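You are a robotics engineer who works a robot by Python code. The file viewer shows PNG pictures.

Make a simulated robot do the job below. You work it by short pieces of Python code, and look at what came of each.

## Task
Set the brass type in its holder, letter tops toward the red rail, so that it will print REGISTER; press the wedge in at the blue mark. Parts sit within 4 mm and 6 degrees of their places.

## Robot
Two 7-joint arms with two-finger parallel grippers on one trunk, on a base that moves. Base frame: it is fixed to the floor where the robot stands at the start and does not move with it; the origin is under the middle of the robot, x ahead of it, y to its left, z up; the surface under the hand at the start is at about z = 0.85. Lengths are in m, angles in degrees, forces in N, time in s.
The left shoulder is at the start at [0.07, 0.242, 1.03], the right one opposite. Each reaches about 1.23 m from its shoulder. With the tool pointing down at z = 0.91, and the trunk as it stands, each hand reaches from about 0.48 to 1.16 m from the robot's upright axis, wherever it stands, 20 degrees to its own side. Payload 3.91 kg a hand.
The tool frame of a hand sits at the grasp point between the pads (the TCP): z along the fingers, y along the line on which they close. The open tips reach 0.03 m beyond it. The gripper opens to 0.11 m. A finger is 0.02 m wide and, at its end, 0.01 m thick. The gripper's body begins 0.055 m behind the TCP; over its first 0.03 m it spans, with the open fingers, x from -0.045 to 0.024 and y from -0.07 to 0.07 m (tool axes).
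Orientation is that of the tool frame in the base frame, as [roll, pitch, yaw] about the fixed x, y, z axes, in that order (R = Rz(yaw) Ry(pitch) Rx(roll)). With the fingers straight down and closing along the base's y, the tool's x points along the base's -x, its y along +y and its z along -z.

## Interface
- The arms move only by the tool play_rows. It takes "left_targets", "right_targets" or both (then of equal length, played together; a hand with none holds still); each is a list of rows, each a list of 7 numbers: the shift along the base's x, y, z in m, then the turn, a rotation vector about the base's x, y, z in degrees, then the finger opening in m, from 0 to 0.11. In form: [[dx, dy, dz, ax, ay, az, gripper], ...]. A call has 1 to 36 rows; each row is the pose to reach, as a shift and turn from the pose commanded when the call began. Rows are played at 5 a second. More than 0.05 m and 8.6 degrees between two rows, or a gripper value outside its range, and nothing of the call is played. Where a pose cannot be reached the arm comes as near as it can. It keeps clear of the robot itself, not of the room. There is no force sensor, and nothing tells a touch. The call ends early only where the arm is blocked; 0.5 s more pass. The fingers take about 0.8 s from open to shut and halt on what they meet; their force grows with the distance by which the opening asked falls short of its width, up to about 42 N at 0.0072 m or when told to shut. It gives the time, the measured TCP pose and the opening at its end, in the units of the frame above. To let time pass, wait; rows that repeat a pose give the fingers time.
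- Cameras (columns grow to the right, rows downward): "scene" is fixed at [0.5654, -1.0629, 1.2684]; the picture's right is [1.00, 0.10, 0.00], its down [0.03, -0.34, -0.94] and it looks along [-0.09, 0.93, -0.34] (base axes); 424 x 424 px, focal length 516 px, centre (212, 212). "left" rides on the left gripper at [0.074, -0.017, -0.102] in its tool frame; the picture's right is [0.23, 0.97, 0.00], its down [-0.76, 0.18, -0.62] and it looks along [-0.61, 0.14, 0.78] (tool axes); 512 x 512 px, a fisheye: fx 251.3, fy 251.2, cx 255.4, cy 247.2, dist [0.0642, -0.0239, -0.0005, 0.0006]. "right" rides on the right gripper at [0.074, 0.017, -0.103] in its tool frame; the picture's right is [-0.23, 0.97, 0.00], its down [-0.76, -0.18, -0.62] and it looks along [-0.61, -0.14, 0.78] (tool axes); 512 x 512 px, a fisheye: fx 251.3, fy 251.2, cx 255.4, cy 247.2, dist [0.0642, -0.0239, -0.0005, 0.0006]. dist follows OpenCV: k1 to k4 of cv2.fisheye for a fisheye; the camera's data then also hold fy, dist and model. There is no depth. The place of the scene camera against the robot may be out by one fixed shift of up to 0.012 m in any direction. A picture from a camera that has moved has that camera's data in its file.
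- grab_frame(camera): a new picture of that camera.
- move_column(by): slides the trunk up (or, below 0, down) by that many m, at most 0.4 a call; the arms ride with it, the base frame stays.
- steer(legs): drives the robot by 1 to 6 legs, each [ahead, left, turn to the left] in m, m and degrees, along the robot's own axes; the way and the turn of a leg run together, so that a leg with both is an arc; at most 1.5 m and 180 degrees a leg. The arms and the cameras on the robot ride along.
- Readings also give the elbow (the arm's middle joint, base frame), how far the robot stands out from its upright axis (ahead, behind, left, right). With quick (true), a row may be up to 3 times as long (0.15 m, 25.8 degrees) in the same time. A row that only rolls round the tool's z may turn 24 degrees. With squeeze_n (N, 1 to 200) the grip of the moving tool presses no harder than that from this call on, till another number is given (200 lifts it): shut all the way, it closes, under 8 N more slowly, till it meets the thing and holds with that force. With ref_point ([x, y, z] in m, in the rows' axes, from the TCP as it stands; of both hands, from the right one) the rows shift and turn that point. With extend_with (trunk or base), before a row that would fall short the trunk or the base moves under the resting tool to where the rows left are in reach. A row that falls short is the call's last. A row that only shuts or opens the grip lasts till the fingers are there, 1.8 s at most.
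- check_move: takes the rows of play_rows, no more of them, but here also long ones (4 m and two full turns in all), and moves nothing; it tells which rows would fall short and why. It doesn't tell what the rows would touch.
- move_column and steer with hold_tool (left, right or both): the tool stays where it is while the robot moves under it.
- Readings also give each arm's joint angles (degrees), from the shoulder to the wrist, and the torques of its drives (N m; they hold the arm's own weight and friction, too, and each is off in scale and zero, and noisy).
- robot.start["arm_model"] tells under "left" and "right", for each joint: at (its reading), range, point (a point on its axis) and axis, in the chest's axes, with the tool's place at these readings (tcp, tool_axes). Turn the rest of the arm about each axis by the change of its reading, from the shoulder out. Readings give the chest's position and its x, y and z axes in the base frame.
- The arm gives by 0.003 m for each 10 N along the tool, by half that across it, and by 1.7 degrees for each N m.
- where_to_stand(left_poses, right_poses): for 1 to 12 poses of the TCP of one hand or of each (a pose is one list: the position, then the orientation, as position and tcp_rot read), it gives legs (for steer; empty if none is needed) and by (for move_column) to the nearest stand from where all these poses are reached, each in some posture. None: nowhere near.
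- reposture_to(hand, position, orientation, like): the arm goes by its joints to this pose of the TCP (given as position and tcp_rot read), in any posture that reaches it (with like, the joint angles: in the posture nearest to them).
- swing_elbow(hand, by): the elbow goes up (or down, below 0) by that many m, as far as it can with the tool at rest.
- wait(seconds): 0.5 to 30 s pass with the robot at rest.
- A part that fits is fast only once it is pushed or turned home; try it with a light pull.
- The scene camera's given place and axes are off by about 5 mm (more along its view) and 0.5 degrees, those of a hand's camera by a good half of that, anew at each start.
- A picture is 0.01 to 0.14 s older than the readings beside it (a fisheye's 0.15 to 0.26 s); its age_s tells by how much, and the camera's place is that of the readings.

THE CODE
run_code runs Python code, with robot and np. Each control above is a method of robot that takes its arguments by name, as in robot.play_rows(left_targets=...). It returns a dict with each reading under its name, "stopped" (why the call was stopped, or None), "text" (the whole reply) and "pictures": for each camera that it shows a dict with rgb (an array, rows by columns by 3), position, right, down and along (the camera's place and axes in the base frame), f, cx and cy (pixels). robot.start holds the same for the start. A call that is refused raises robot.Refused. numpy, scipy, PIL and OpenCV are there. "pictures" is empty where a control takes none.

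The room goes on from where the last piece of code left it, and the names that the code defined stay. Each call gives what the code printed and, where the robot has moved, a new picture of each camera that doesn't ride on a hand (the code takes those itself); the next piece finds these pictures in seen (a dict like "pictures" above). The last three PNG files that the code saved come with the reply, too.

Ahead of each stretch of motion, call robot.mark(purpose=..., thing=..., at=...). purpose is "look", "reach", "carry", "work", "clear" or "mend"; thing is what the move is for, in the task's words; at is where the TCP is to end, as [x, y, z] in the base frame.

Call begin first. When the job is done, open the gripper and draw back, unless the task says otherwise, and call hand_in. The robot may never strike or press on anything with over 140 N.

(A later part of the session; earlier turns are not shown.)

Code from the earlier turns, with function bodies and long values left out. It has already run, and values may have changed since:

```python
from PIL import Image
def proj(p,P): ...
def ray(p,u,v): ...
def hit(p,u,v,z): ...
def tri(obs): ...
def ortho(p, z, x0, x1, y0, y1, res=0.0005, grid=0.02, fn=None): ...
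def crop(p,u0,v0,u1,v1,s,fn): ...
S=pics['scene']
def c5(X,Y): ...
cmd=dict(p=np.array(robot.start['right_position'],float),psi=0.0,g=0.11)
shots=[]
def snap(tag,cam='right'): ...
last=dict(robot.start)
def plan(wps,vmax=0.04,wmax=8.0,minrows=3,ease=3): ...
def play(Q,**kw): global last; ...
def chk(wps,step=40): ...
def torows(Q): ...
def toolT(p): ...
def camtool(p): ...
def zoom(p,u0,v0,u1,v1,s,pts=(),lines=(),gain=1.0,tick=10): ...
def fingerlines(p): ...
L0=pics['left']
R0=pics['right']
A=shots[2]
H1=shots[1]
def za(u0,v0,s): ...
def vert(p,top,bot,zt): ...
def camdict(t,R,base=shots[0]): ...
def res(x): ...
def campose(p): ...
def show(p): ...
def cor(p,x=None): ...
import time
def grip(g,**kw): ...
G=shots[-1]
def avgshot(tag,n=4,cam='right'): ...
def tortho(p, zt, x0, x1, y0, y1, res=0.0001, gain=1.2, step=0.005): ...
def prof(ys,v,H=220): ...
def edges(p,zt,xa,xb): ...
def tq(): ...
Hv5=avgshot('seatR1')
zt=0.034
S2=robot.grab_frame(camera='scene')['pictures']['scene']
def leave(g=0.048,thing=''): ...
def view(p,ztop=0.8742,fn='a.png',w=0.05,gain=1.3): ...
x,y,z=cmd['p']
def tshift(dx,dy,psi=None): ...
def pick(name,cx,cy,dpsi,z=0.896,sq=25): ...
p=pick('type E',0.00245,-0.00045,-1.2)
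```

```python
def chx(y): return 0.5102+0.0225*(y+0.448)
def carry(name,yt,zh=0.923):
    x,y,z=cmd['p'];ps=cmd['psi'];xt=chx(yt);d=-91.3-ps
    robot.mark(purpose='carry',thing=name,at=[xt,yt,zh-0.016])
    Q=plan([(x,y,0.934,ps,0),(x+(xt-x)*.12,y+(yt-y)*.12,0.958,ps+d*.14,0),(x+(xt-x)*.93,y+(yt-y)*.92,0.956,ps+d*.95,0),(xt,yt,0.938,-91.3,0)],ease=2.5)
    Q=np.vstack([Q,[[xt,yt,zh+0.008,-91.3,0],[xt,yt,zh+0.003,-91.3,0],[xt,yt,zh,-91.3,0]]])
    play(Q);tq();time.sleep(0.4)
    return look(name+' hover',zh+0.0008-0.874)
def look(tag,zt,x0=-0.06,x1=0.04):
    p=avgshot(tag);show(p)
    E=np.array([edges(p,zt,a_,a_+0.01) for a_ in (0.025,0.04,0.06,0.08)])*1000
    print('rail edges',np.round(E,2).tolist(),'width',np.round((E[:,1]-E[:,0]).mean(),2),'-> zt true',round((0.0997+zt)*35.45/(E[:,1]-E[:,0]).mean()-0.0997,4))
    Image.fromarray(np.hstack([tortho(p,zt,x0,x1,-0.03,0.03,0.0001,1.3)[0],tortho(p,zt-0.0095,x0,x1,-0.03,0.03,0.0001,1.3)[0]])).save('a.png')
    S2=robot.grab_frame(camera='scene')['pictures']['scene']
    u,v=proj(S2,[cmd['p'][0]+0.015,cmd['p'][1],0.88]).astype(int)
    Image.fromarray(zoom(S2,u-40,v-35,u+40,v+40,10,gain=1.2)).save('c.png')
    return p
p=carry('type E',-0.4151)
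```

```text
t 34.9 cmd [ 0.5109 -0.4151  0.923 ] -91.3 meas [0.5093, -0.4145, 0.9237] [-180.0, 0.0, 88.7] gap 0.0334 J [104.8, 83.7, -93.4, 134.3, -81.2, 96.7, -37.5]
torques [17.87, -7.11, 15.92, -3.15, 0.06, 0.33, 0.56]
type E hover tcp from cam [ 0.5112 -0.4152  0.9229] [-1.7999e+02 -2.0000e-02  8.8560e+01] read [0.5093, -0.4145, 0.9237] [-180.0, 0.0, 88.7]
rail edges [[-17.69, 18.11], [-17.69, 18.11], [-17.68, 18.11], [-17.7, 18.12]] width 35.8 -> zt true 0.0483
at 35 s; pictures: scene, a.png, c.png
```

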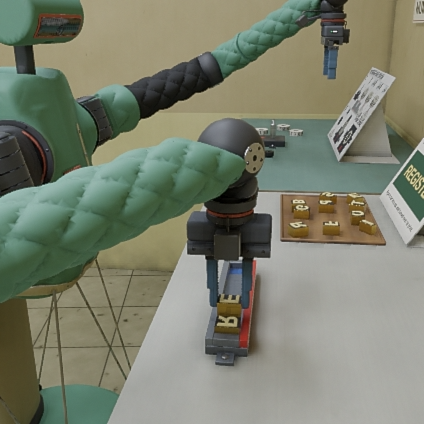

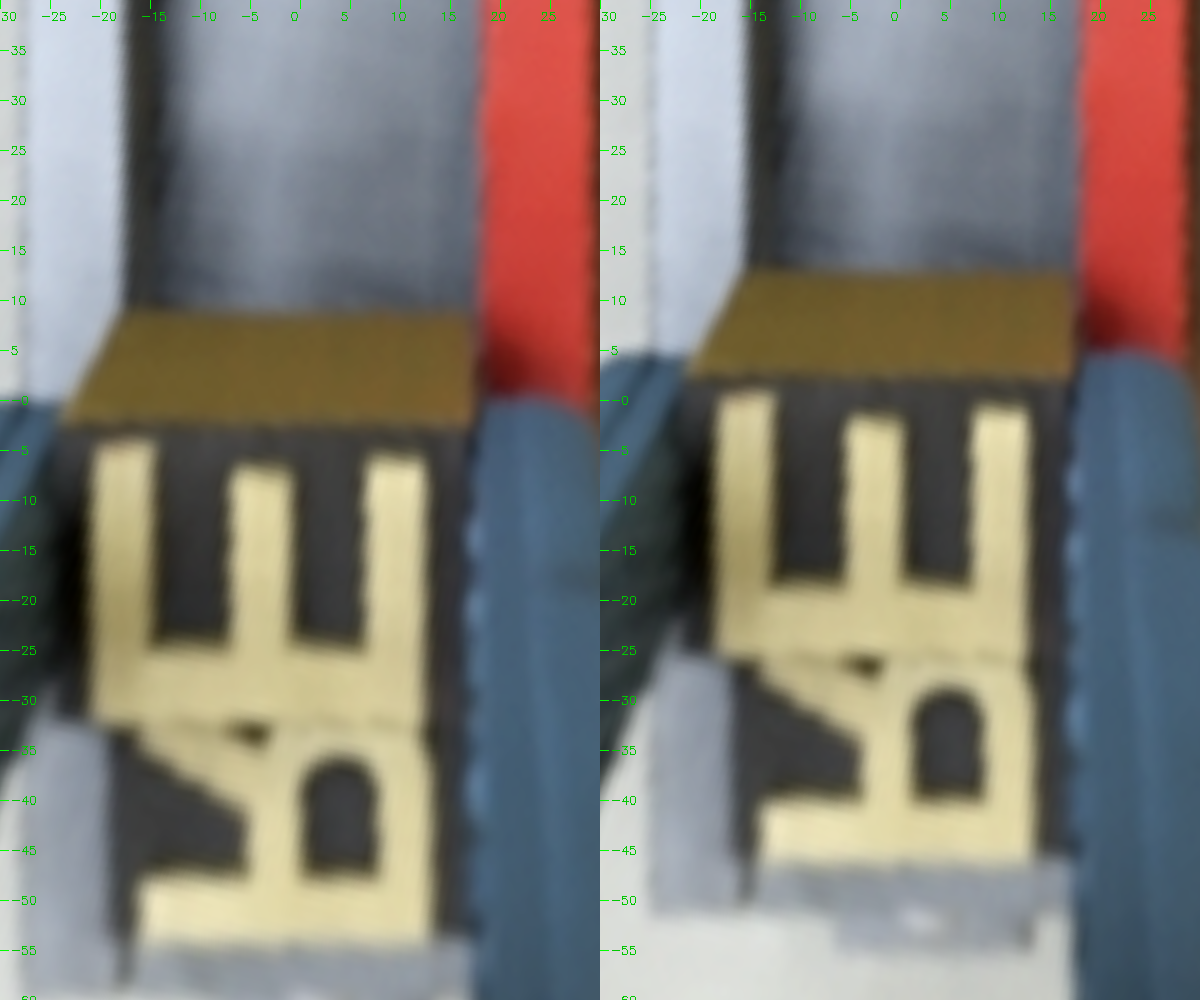

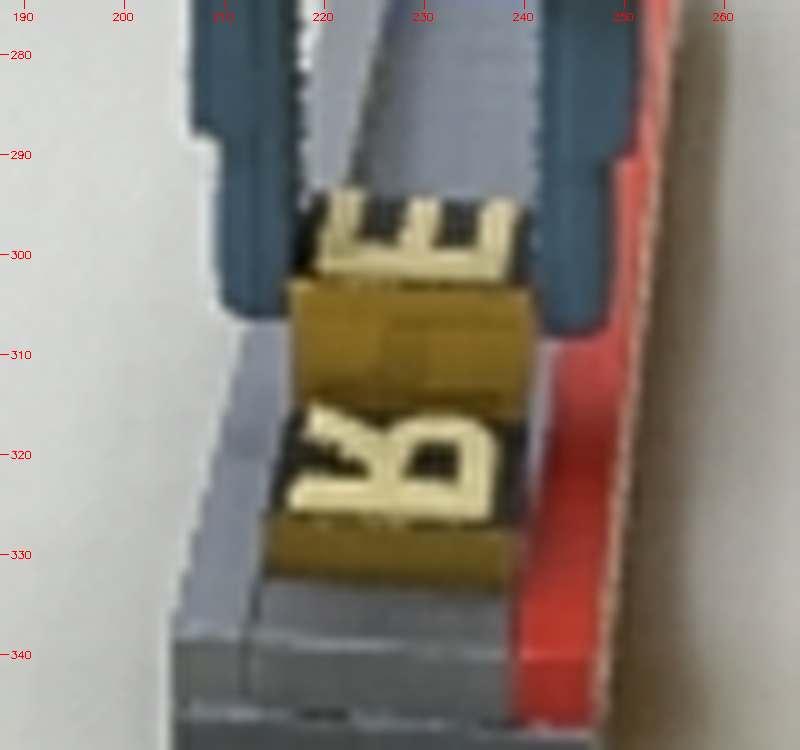

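```python
def insert(name,red,gap,zseat,over=0.0008):
    """red: measured red edge (mm, tool y); gap to neighbour (m); zseat: TCP height when seated"""
    x,y,z=cmd['p'];x+=(red-18.15)/1000;ps=cmd['psi']
    t0=np.array(last['right_joint torques'])
    zi=zseat+0.0075
    play([[x,y,z-0.0025,ps,0],[x,y,(z-0.0025+zi)/2,ps,0],[x,y,zi,ps,0]]);tq()
    t1=np.array(last['right_joint torques']);d=(t1-t0)
    print('dT',np.round(d,2))
    if d[0]+d[2]<-5.0:
        print('CAUGHT');time.sleep(0.3);return look(name+' caught',zseat+0.012-0.874)
    return seat(name,gap,zseat,over)
def seat(name,gap,zseat,over=0.0008):
    x,y,z=cmd['p'];ps=cmd['psi'];s=gap+over
    play([[x-0.0225*s*f,y-s*f,zseat+dz,ps,0] for f,dz in [(0.1,0.004),(0.5,0.0015),(0.85,0.0005),(1,0.0),(1,-0.0012)]]);tq()
    time.sleep(0.3)
    return look(name+' seated',zseat-0.874)
p=insert('type E',18.11,0.0044,0.9058)
```

```text
t 35.7 cmd [ 0.5109 -0.4151  0.9133] -91.3 meas [0.5098, -0.4134, 0.9162] [-180.0, 0.0, 88.7] gap 0.0334 J [104.1, 83.7, -93.6, 134.5, -81.9, 96.1, -37.4]
torques [17.53, -5.32, 13.94, -2.04, 0.28, 0.63, 0.48]
dT [-0.34  1.79 -1.98  1.11  0.22  0.3  -0.08]
t 36.9 cmd [ 0.5108 -0.4203  0.9046] -91.3 meas [0.5097, -0.4186, 0.9063] [179.9, -0.1, 88.7] gap 0.0334 J [103.2, 84.5, -93.9, 134.5, -83.0, 95.3, -38.3]
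torques [18.79, -8.04, 15.12, -2.46, -0.12, 0.4, 0.58]
type E seated tcp from cam [ 0.5116 -0.4197  0.9054] [ 1.7989e+02 -5.0000e-02  8.8690e+01] read [0.5097, -0.4186, 0.9063] [179.9, -0.1, 88.7]
rail edges [[-17.41, 18.09], [-17.39, 18.08], [-17.37, 18.09], [-17.36, 18.11]] width 35.47 -> zt true 0.0317
at 37 s; pictures: scene, a.png, c.png
```

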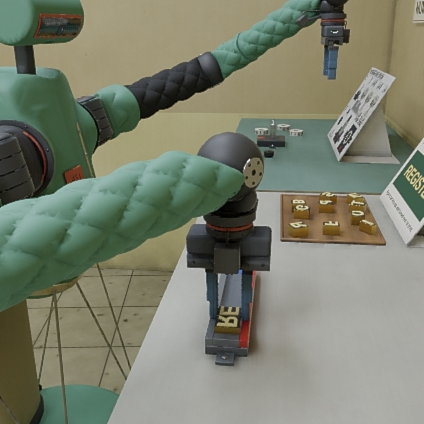

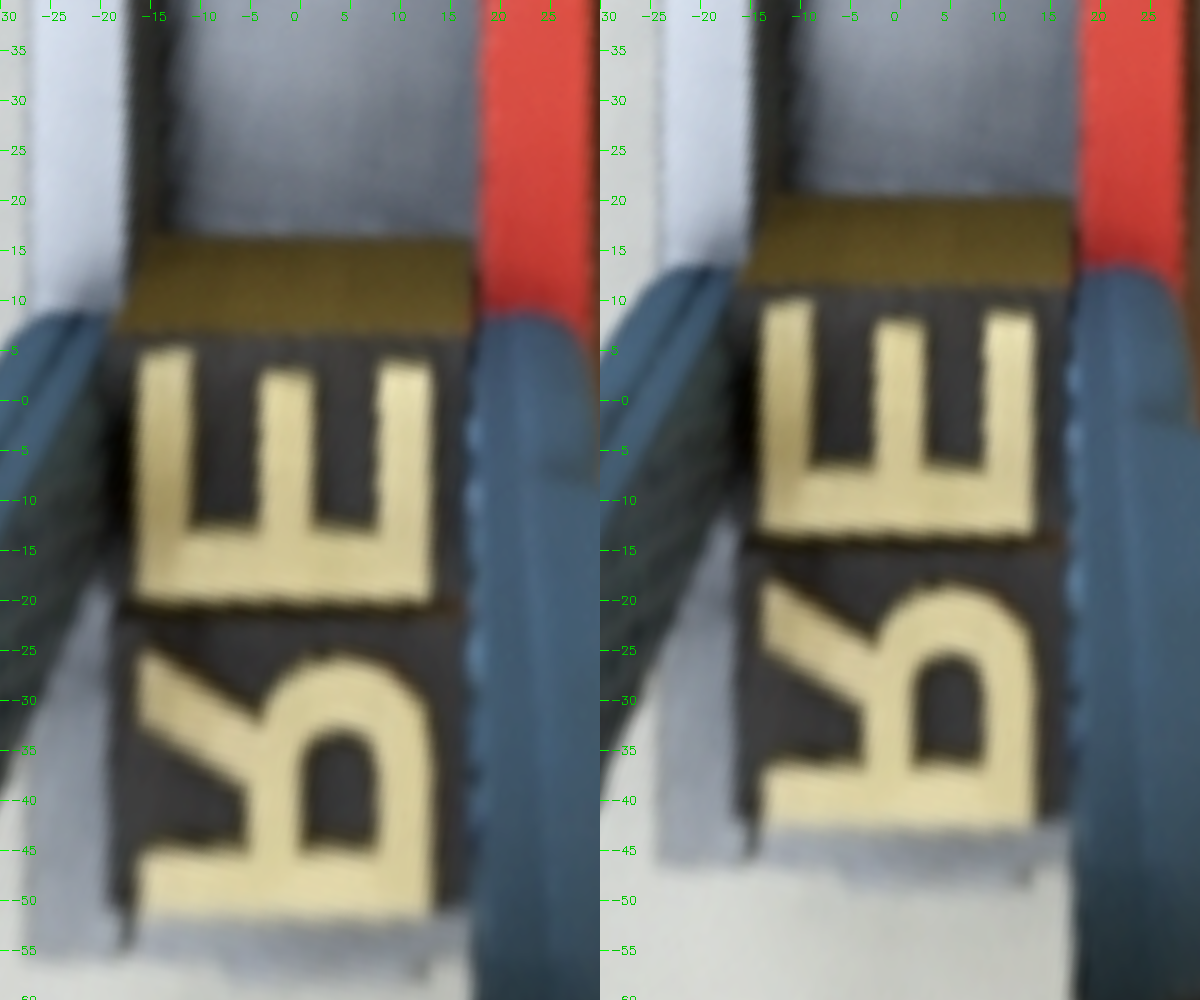

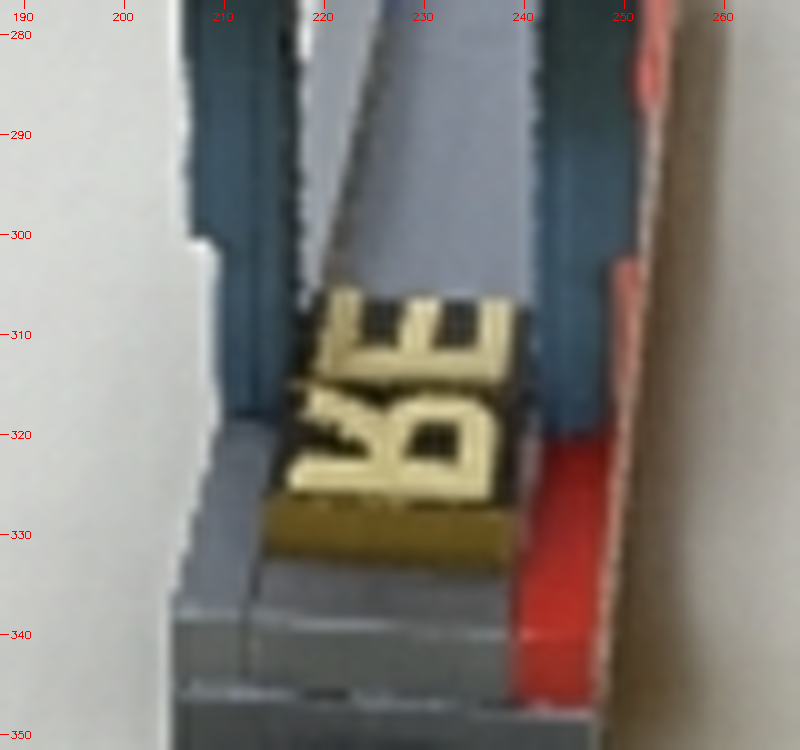

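```python
SH={s['tag']:s for s in shots};print(list(SH))
PE=SH['preE1']
Image.fromarray(np.hstack([zoom(PE,455,115,512,190,10,gain=1.3),zoom(S,228,212,262,242,25,gain=1.1)])).save('a.png')
Image.fromarray(ortho(cor(PE),0.8742,0.60,0.80,-0.08,0.06,0.00015,0.01)).save('b.png')
Image.fromarray(ortho(cor(H1),0.874,0.475,0.555,-0.49,-0.21,0.0002,0.01)).save('c.png')
```

```text
['start', 'holder1', 'preR1', 'atR1', 'atR1b', 'gripR1', 'hovR1', 'hovR1b', 'mouthR1', 'mouthR1b', 'mouthR1c', 'seatR1', 'preE1', 'grip type E', 'type E hover', 'type E seated']
at 37 s; pictures: a.png, b.png, c.png
```

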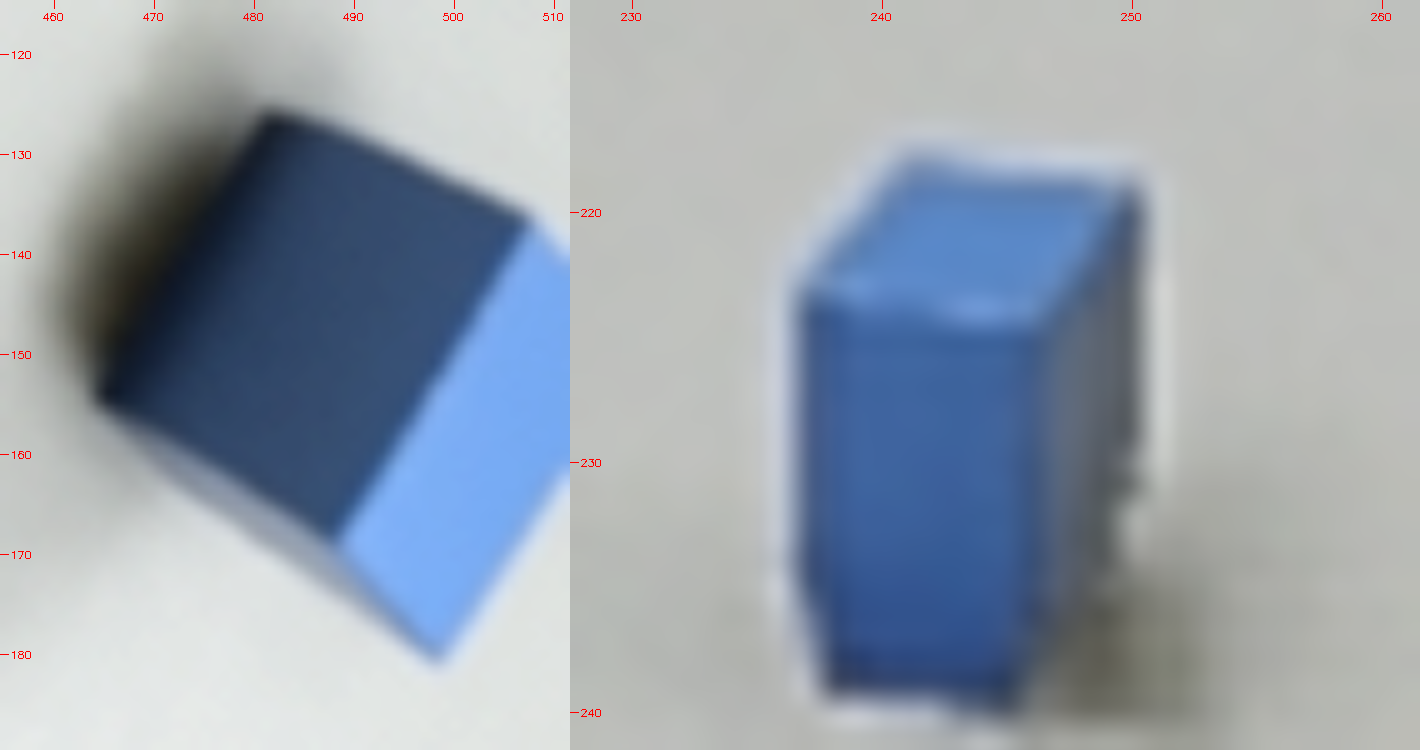

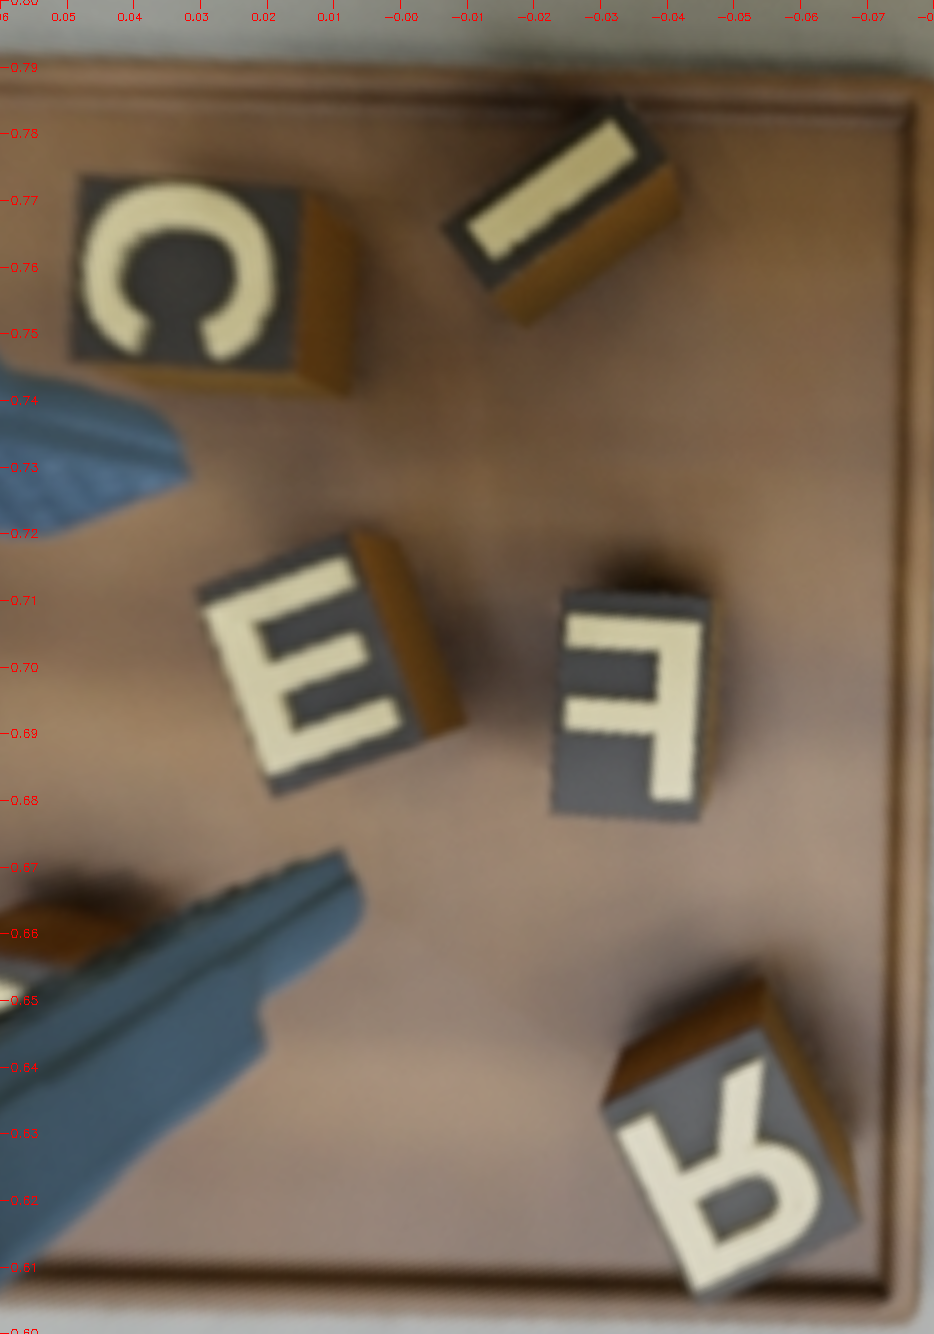

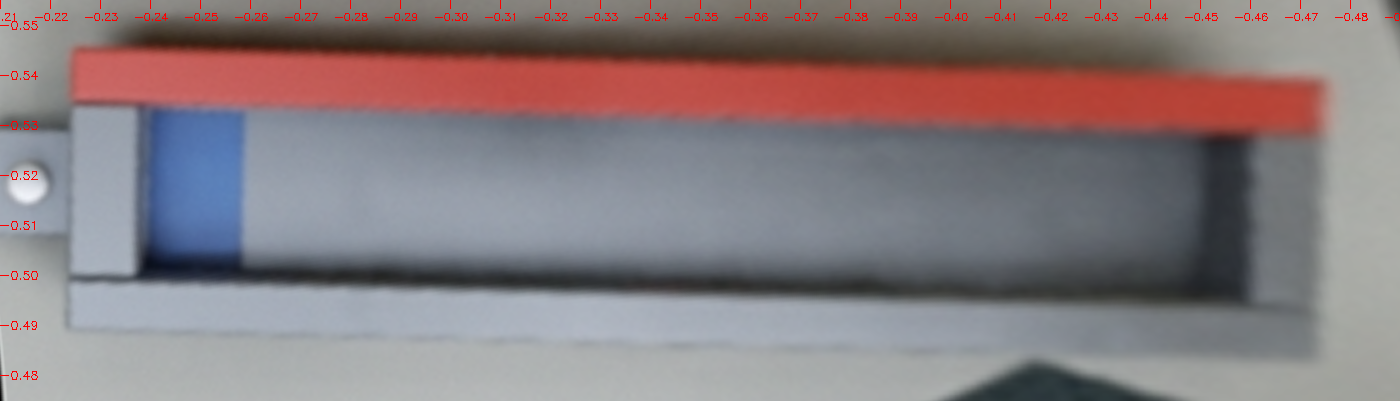

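```python
q=cor(PE)
b1=hit(q,481,125.3,.85);b2=hit(q,463.8,154.7,.85);print(b1,b2,np.linalg.norm(b1-b2),np.degrees(np.arctan2(*(b2-b1)[[1,0]])))
for z in (0.878,0.88,0.882,0.884,0.886,0.888):
    a_,b_,c_=[hit(q,u,v,z) for u,v in [(507.8,136),(488.3,169.2),(498.7,181.5)]]
    n=np.array([(b2-b1)[1],-(b2-b1)[0],0]);n/=np.linalg.norm(n);e=(b2-b1)/np.linalg.norm(b2-b1)
    print(z,np.round(a_,4),np.round(b_,4),np.round(c_,4),'len',round(np.linalg.norm(a_-b_),4),'thick',round(np.linalg.norm(c_-b_),4),'overhang',round((a_-b1)@n,4),round((b_-b2)@n,4),'along',round((a_-b1)@e,4),round((b_-b2)@e,4))
print(vert(S,(236.6,223.2),(236.6,239.3),0.886),vert(S,(246.3,224.5),(246.3,240.3),0.886))
Image.fromarray(np.hstack([ortho(cor(A),0.8735,0.61,0.80,0.03,0.19,0.0002,0.01),ortho(cor(G),0.8735,0.61,0.80,0.11,0.19,0.0002,0.01)])).save('a.png')
Image.fromarray(np.hstack([ortho(L0,0.875,0.68,0.80,0.07,0.19,0.0002,0.01),ortho(cor(R0),0.8735,0.68,0.80,0.0,0.13,0.0002,0.01)])).save('b.png')
```

```text
[ 0.51726008 -0.07857305  0.85      ] [ 0.5238603  -0.04678069  0.85      ] 0.032470254104928604 78.27177209974234
0.878 [ 0.5109 -0.0808  0.878 ] [ 0.5178 -0.0471  0.878 ] [ 0.4962 -0.0419  0.878 ] len 0.0344 thick 0.0222 overhang -0.0058 -0.0059 along -0.0034 -0.0015
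0.88 [ 0.5135 -0.0805  0.88  ] [ 0.5203 -0.0472  0.88  ] [ 0.4989 -0.0421  0.88  ] len 0.0339 thick 0.0219 overhang -0.0033 -0.0034 along -0.0026 -0.0011
0.882 [ 0.5161 -0.0802  0.882 ] [ 0.5228 -0.0474  0.882 ] [ 0.5017 -0.0423  0.882 ] len 0.0335 thick 0.0217 overhang -0.0009 -0.0009 along -0.0018 -0.0008
0.884 [ 0.5187 -0.0799  0.884 ] [ 0.5253 -0.0475  0.884 ] [ 0.5045 -0.0425  0.884 ] len 0.033 thick 0.0214 overhang 0.0016 0.0015 along -0.001 -0.0004
0.886 [ 0.5213 -0.0796  0.886 ] [ 0.5278 -0.0476  0.886 ] [ 0.5073 -0.0427  0.886 ] len 0.0326 thick 0.0211 overhang 0.0041 0.004 along -0.0002 -0.0
0.888 [ 0.5238 -0.0793  0.888 ] [ 0.5303 -0.0478  0.888 ] [ 0.5101 -0.0429  0.888 ] len 0.0321 thick 0.0208 overhang 0.0066 0.0065 along 0.0007 0.0003
(np.float64(0.0356), np.float64(0.27)) (np.float64(0.0347), np.float64(0.37))
at 37 s; pictures: a.png, b.png
```

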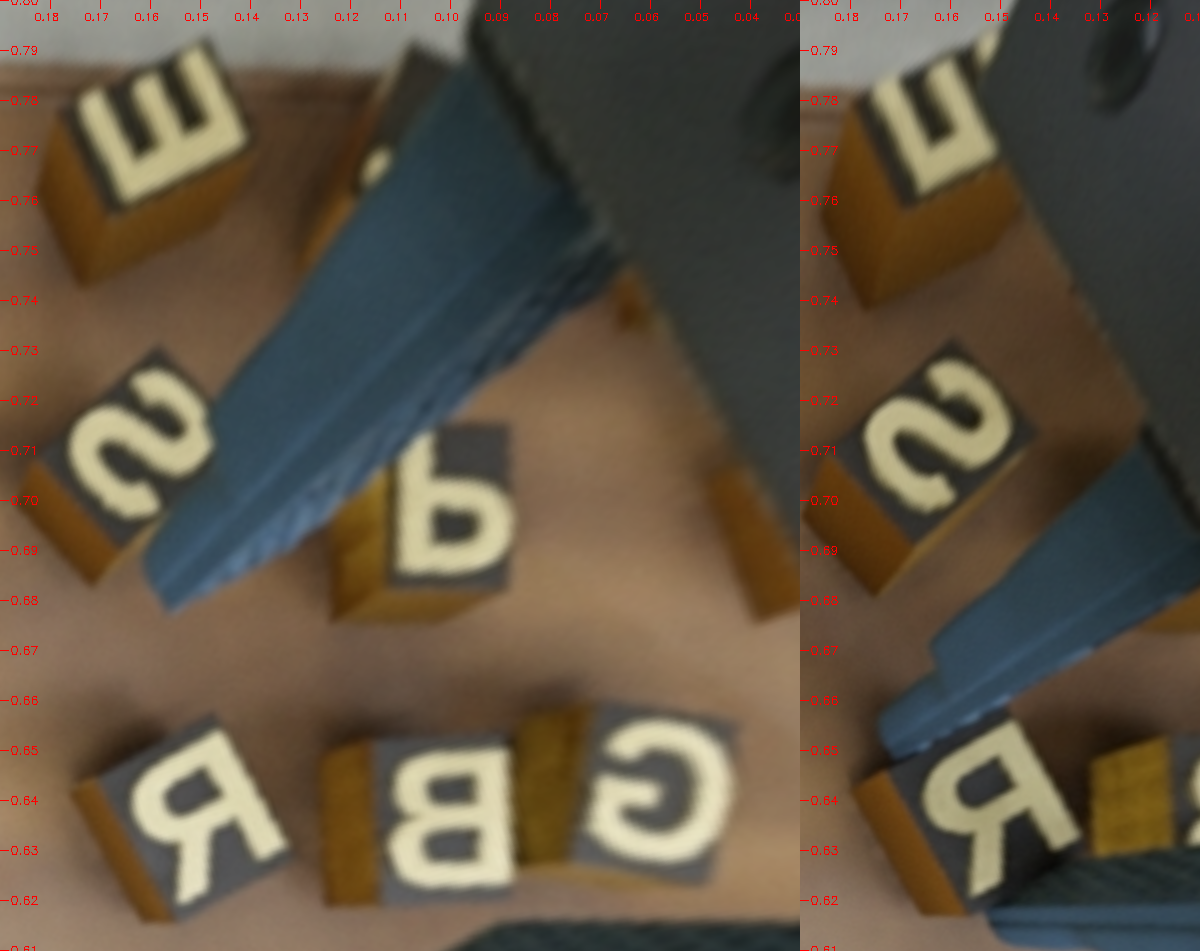

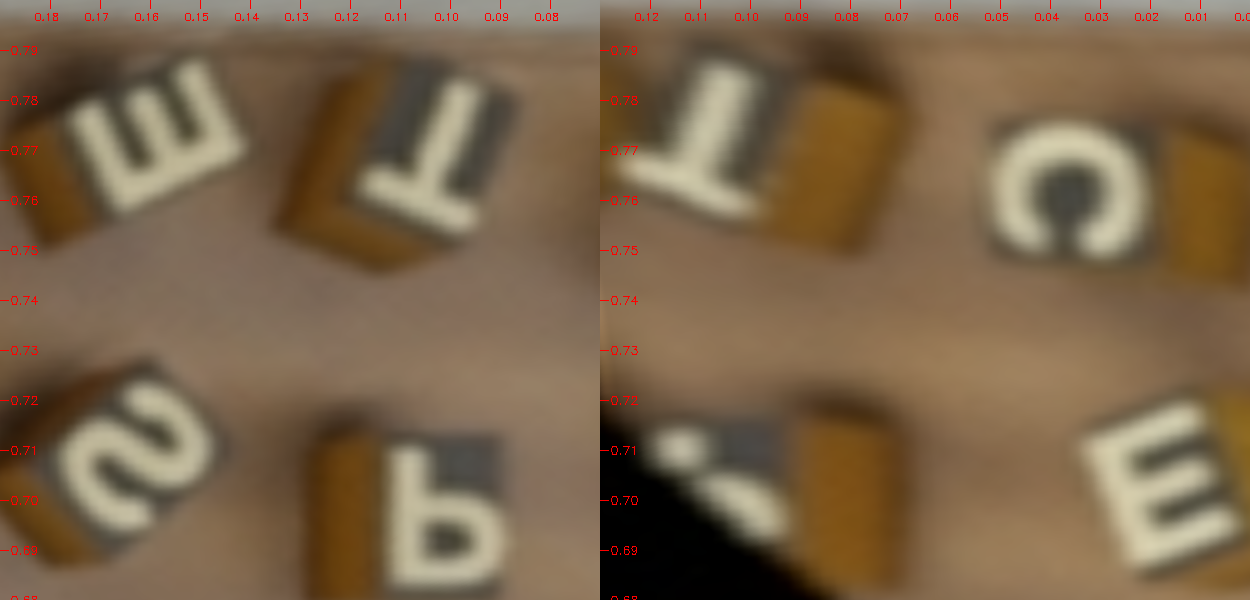

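```python
def goto_tray(name,xt,yt,psi,g=0.048,z=0.93):
    x,y,_=cmd['p'];ps=cmd['psi'];d=psi-ps
    robot.mark(purpose='reach',thing=name,at=[xt,yt,0.896])
    play(plan([(x,y,0.930,ps,cmd['g']),(x+(xt-x)*.12,y+(yt-y)*.12,0.957,ps+d*.12,cmd['g']),(x+(xt-x)*.93,y+(yt-y)*.93,0.953,ps+d*.95,g),(xt,yt,z,psi,g)]));tq()
    time.sleep(0.4)
    p=avgshot('pre '+name);show(p);view(p,0.8738,w=0.045)
    Image.fromarray(p['rgb']).resize((768,768),Image.BICUBIC).save('b.png')
    return p
leave(thing='type E')
p=goto_tray('type G',0.642,0.060,-100.5)
```

```text
t 37.6 cmd [ 0.5108 -0.4203  0.9046] -91.3 meas [0.5096, -0.419, 0.906] [-180.0, -0.1, 88.7] gap 0.0474 J [103.1, 84.5, -94.0, 134.5, -83.0, 95.3, -38.3]
t 41.9 cmd [0.642 0.06  0.93 ] -100.5 meas [0.6417, 0.0601, 0.9318] [179.9, 0.1, 79.8] gap 0.0474 J [103.9, 25.1, -94.5, 112.2, -78.4, 86.6, 6.5]
torques [44.72, -0.57, 17.66, -4.01, -0.02, 0.14, 0.48]
pre type G tcp from cam [0.642  0.0594 0.9315] [1.7994e+02 3.0000e-02 7.9810e+01] read [0.6417, 0.0601, 0.9318] [179.9, 0.1, 79.8]
at 42 s; pictures: scene, a.png, b.png
```

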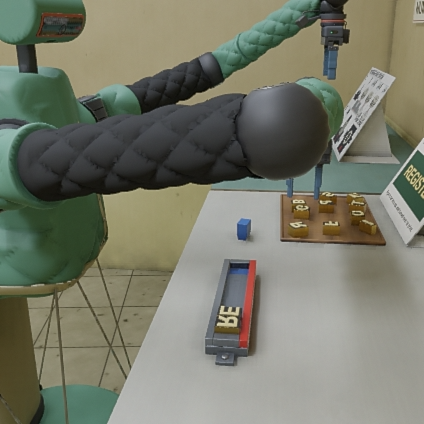

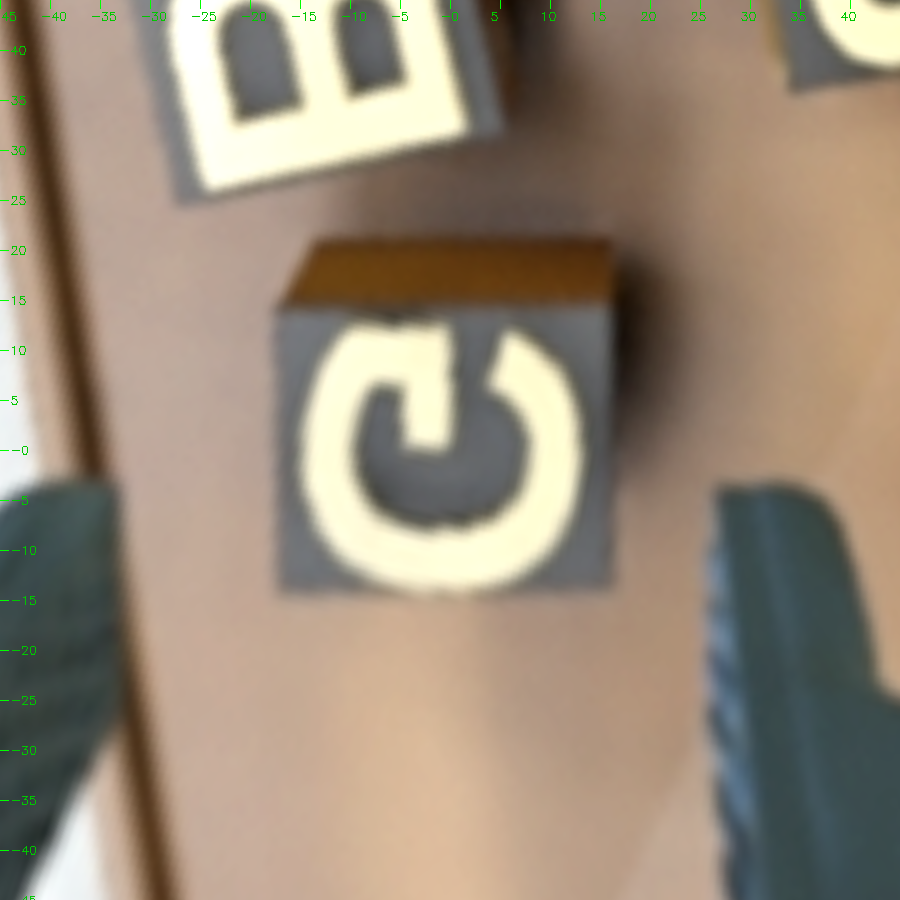

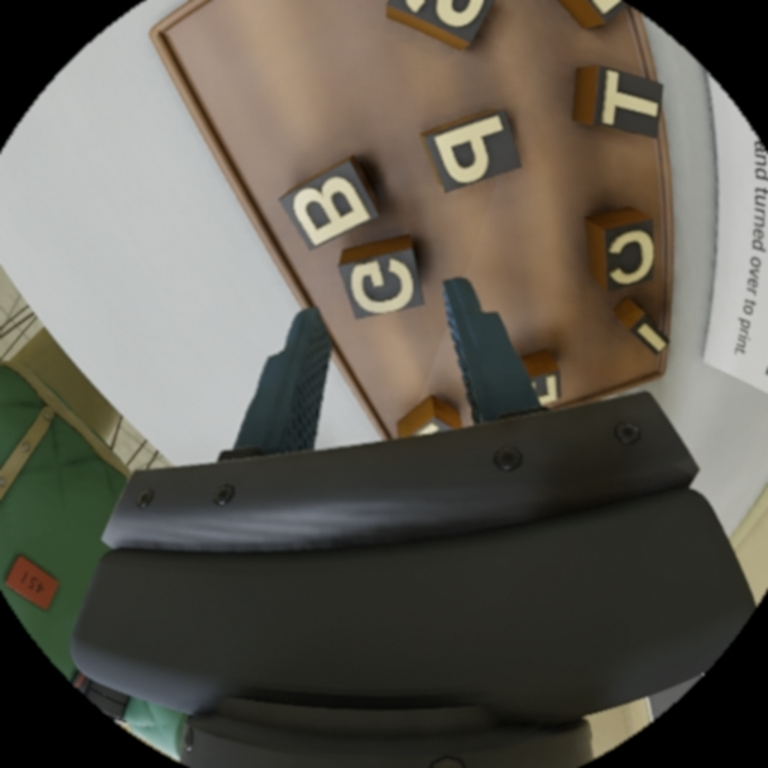

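```python
p=pick('type G',0.0002,-0.0004,0.4)
```

```text
t 43.2 cmd [0.6412 0.0604 0.896 ] -100.1 meas [0.6402, 0.0602, 0.8961] [179.9, 0.2, 79.8] gap 0.0474 J [102.3, 24.9, -96.5, 112.8, -80.8, 84.5, 7.1]
t 44.6 cmd [0.6412 0.0604 0.896 ] -100.1 meas [0.6405, 0.0602, 0.8963] [-179.8, -0.1, 79.7] gap 0.0335 J [102.2, 25.1, -96.4, 112.8, -80.7, 84.4, 6.9]
grip type G tcp from cam [0.6412 0.0593 0.8951] [-179.88   -0.18   79.79] read [0.6405, 0.0602, 0.8963] [-179.8, -0.1, 79.7]
at 45 s; pictures: scene, a.png
```

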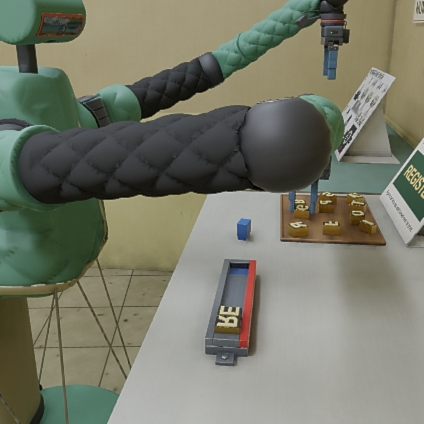

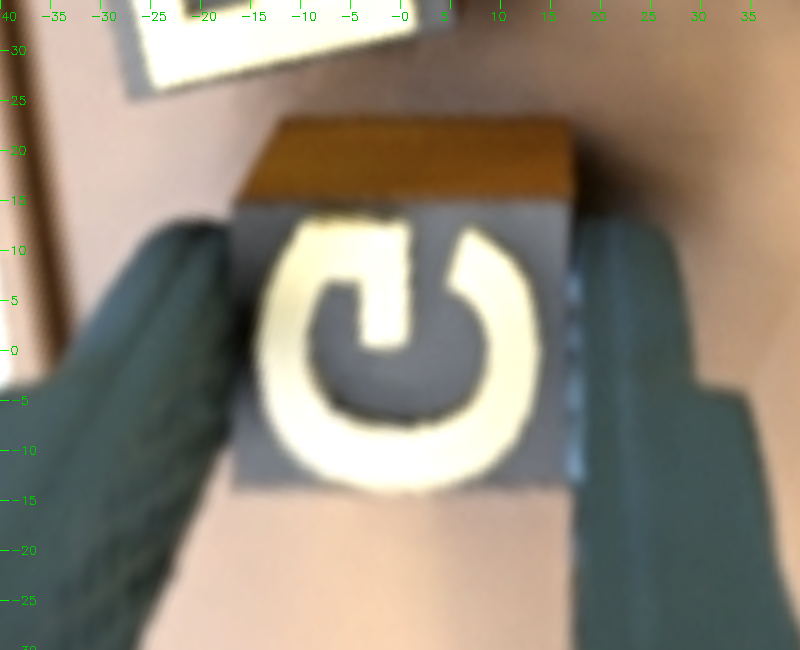

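```python
p=carry('type G',-0.389)
```

```text
t 49.1 cmd [ 0.5115 -0.389   0.923 ] -91.3 meas [0.5109, -0.3893, 0.9236] [179.9, 0.2, 88.6] gap 0.0335 J [104.6, 81.3, -93.5, 135.4, -81.0, 95.8, -34.0]
torques [20.12, -7.8, 15.9, -3.28, 0.01, 0.37, 0.68]
type G hover tcp from cam [ 0.511  -0.3893  0.9241] [-1.7999e+02 -1.3000e-01  8.8610e+01] read [0.5109, -0.3893, 0.9236] [179.9, 0.2, 88.6]
rail edges [[-17.41, 18.2], [-17.41, 18.19], [-17.47, 18.19], [-17.49, 18.2]] width 35.64 -> zt true 0.049
at 49 s; pictures: scene, a.png, c.png
```

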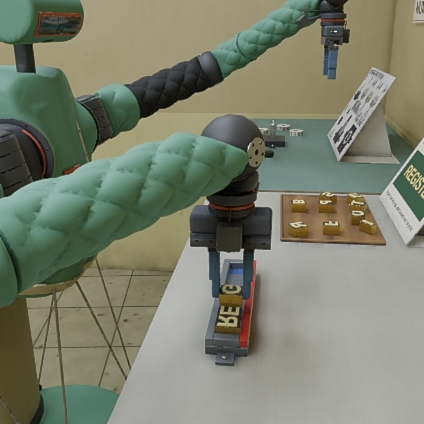

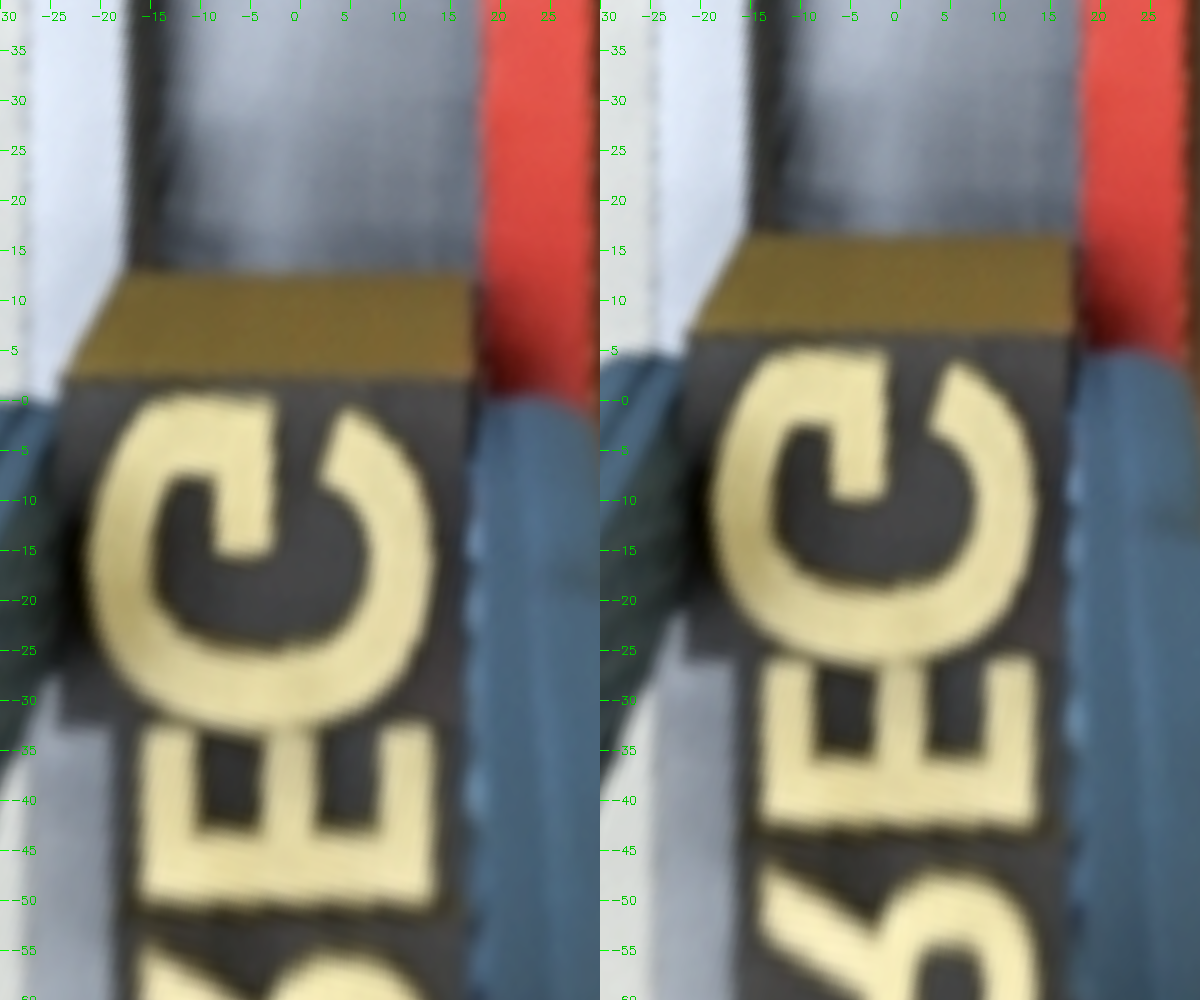

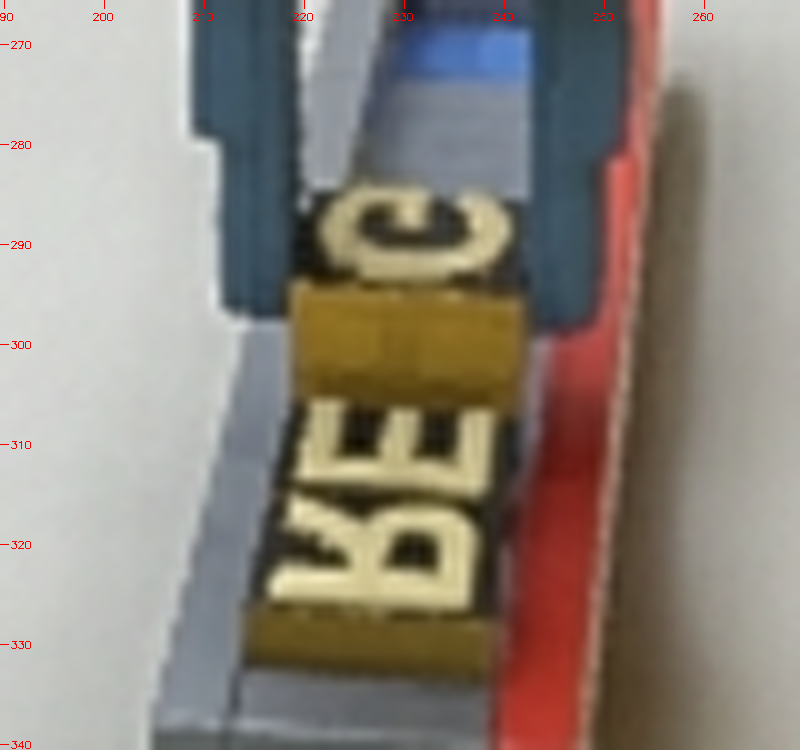

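```python
p=insert('type G',18.2,0.0048,0.9058)
```

```text
t 50.1 cmd [ 0.5116 -0.389   0.9133] -91.3 meas [0.5111, -0.3888, 0.9141] [179.9, 0.1, 88.6] gap 0.0335 J [103.6, 81.4, -93.8, 135.7, -82.1, 94.9, -34.0]
torques [20.91, -6.11, 16.75, -1.68, 0.3, 0.18, 0.61]
dT [ 0.79  1.69  0.85  1.6   0.29 -0.19 -0.07]
t 51.1 cmd [ 0.5115 -0.3946  0.9046] -91.3 meas [0.511, -0.3928, 0.9066] [179.8, 0.2, 88.6] gap 0.0335 J [102.9, 82.0, -94.0, 135.7, -83.0, 94.5, -34.7]
torques [19.76, -6.73, 15.24, -1.72, 0.08, 0.19, 0.4]
type G seated tcp from cam [ 0.512  -0.3942  0.9062] [ 1.7983e+02 -1.2000e-01  8.8610e+01] read [0.511, -0.3928, 0.9066] [179.8, 0.2, 88.6]
rail edges [[-17.52, 18.02], [-17.49, 17.99], [-17.5, 18.0], [-17.51, 17.99]] width 35.5 -> zt true 0.0316
at 51 s; pictures: scene, a.png, c.png
```

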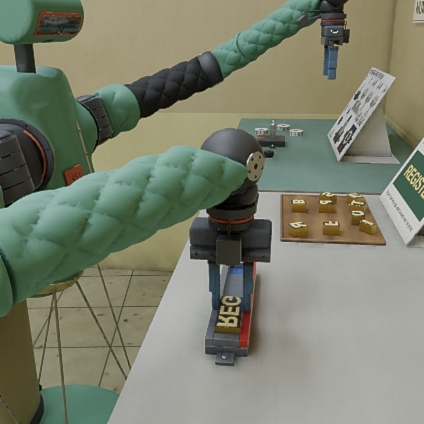

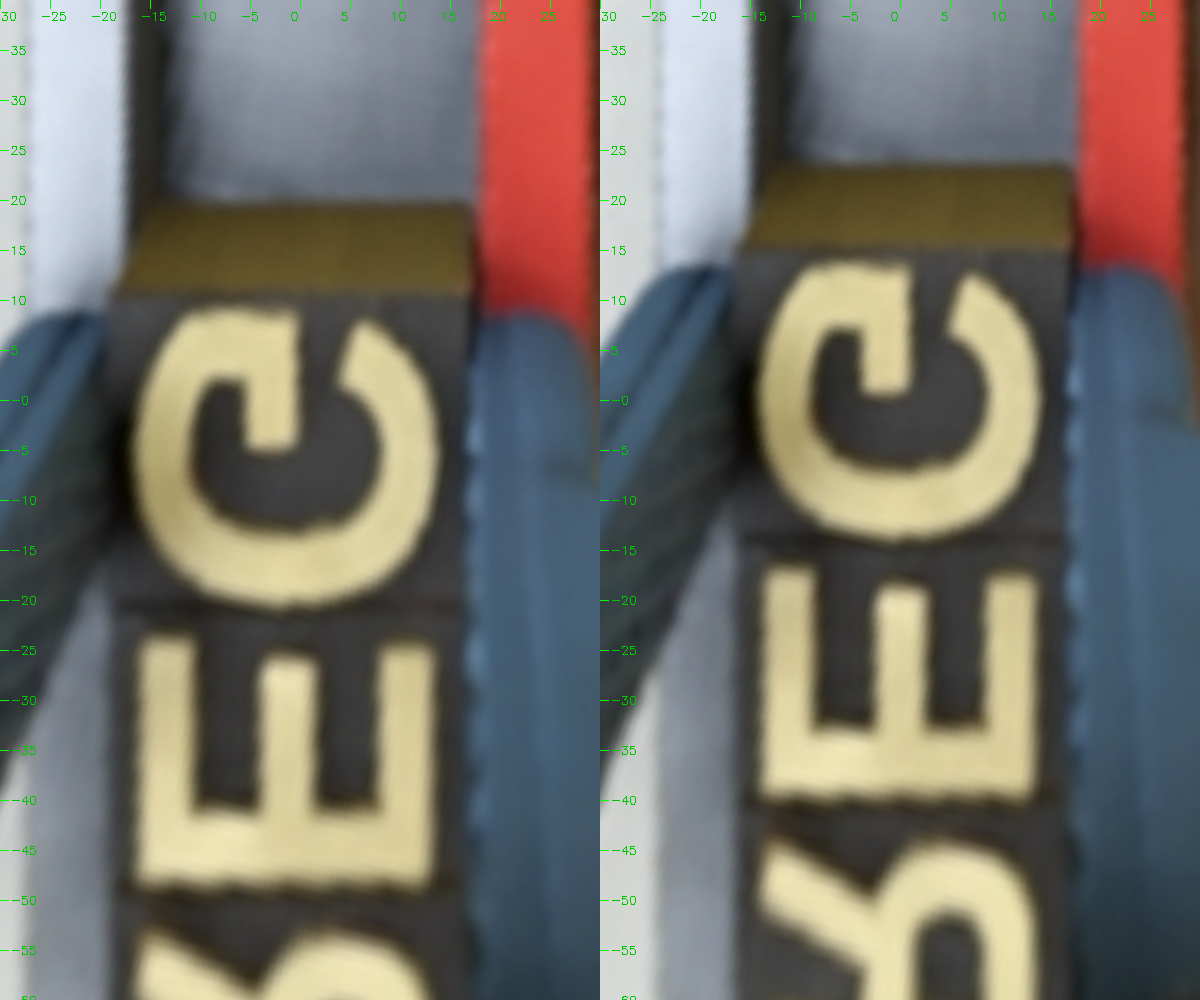

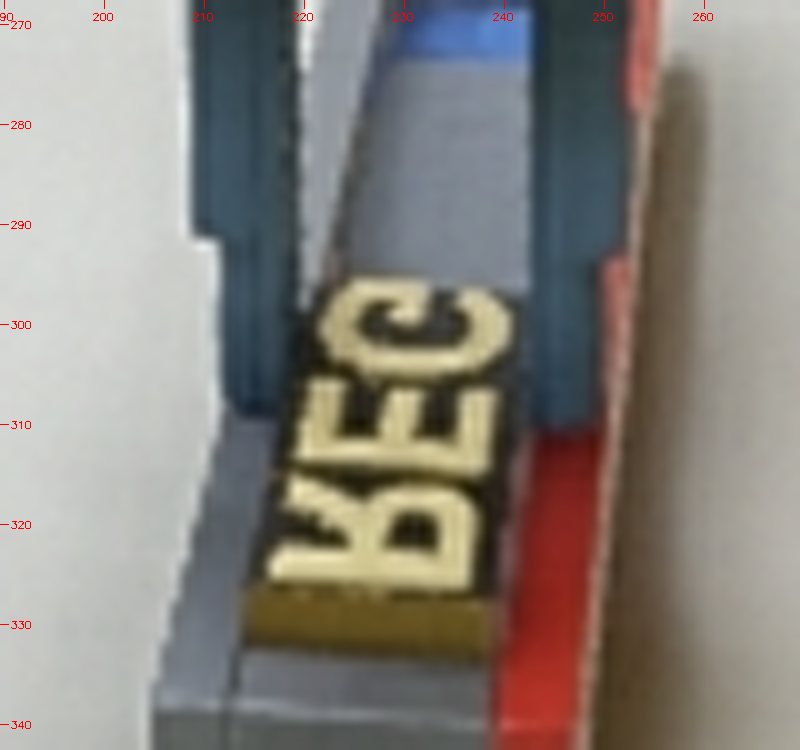

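```python
# card corners (1x px) from start pictures
rb=(417.2,163.2);rt=(459.3,263.3)
print('bottom right',hit(cor(R0),*rb,0.85))
for z in (0.94,0.96,0.98,1.0,1.02): print(z,np.round(hit(cor(R0),*rt,z),3),np.round(hit(L0,147,259,z),3))
print('bottom left',hit(L0,125.5,168.5,0.85))
Image.fromarray(ortho(cor(SH['pre type G']),0.8738,0.69,0.82,-0.05,0.20,0.0002,0.01)).save('a.png')
```

```text
bottom right [ 0.84011778 -0.08221067  0.85      ]
0.94 [1.026 0.002 0.94 ] [0.971 0.283 0.94 ]
0.96 [ 1.002 -0.02   0.96 ] [0.951 0.291 0.96 ]
0.98 [ 0.977 -0.043  0.98 ] [0.931 0.298 0.98 ]
1.0 [ 0.953 -0.065  1.   ] [0.911 0.306 1.   ]
1.02 [ 0.928 -0.088  1.02 ] [0.891 0.314 1.02 ]
bottom left [0.843882   0.20972427 0.85      ]
Traceback (most recent call last):
  File "code34", line 7, in <module>
    Image.fromarray(ortho(cor(SH['pre type G']),0.8738,0.69,0.82,-0.05,0.20,0.0002,0.01)).save('a.png')
                              ~~^^^^^^^^^^^^^^
KeyError: 'pre type G'
at 51 s; pictures: none, as the robot has not moved
```

```python
leave(thing='type G')
p=goto_tray('type I',0.7755,-0.021,-143.8,g=0.042)
```

```text
t 51.9 cmd [ 0.5115 -0.3946  0.9046] -91.3 meas [0.5111, -0.3923, 0.9045] [-180.0, 0.2, 88.5] gap 0.0474 J [102.8, 82.0, -94.1, 135.6, -83.0, 94.5, -34.7]
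t 56.1 cmd [ 0.7755 -0.021   0.93  ] -143.8 meas [0.7744, -0.0214, 0.9303] [180.0, -0.1, 36.2] gap 0.0423 J [103.4, 29.4, -96.9, 99.0, -79.1, 87.5, 32.5]
torques [48.55, -0.97, 18.47, -3.98, -0.04, 0.47, 0.55]
pre type I tcp from cam [ 0.7736 -0.0215  0.9302] [-179.93   -0.3    36.25] read [0.7744, -0.0214, 0.9303] [180.0, -0.1, 36.2]
at 56 s; pictures: scene, a.png, b.png
```

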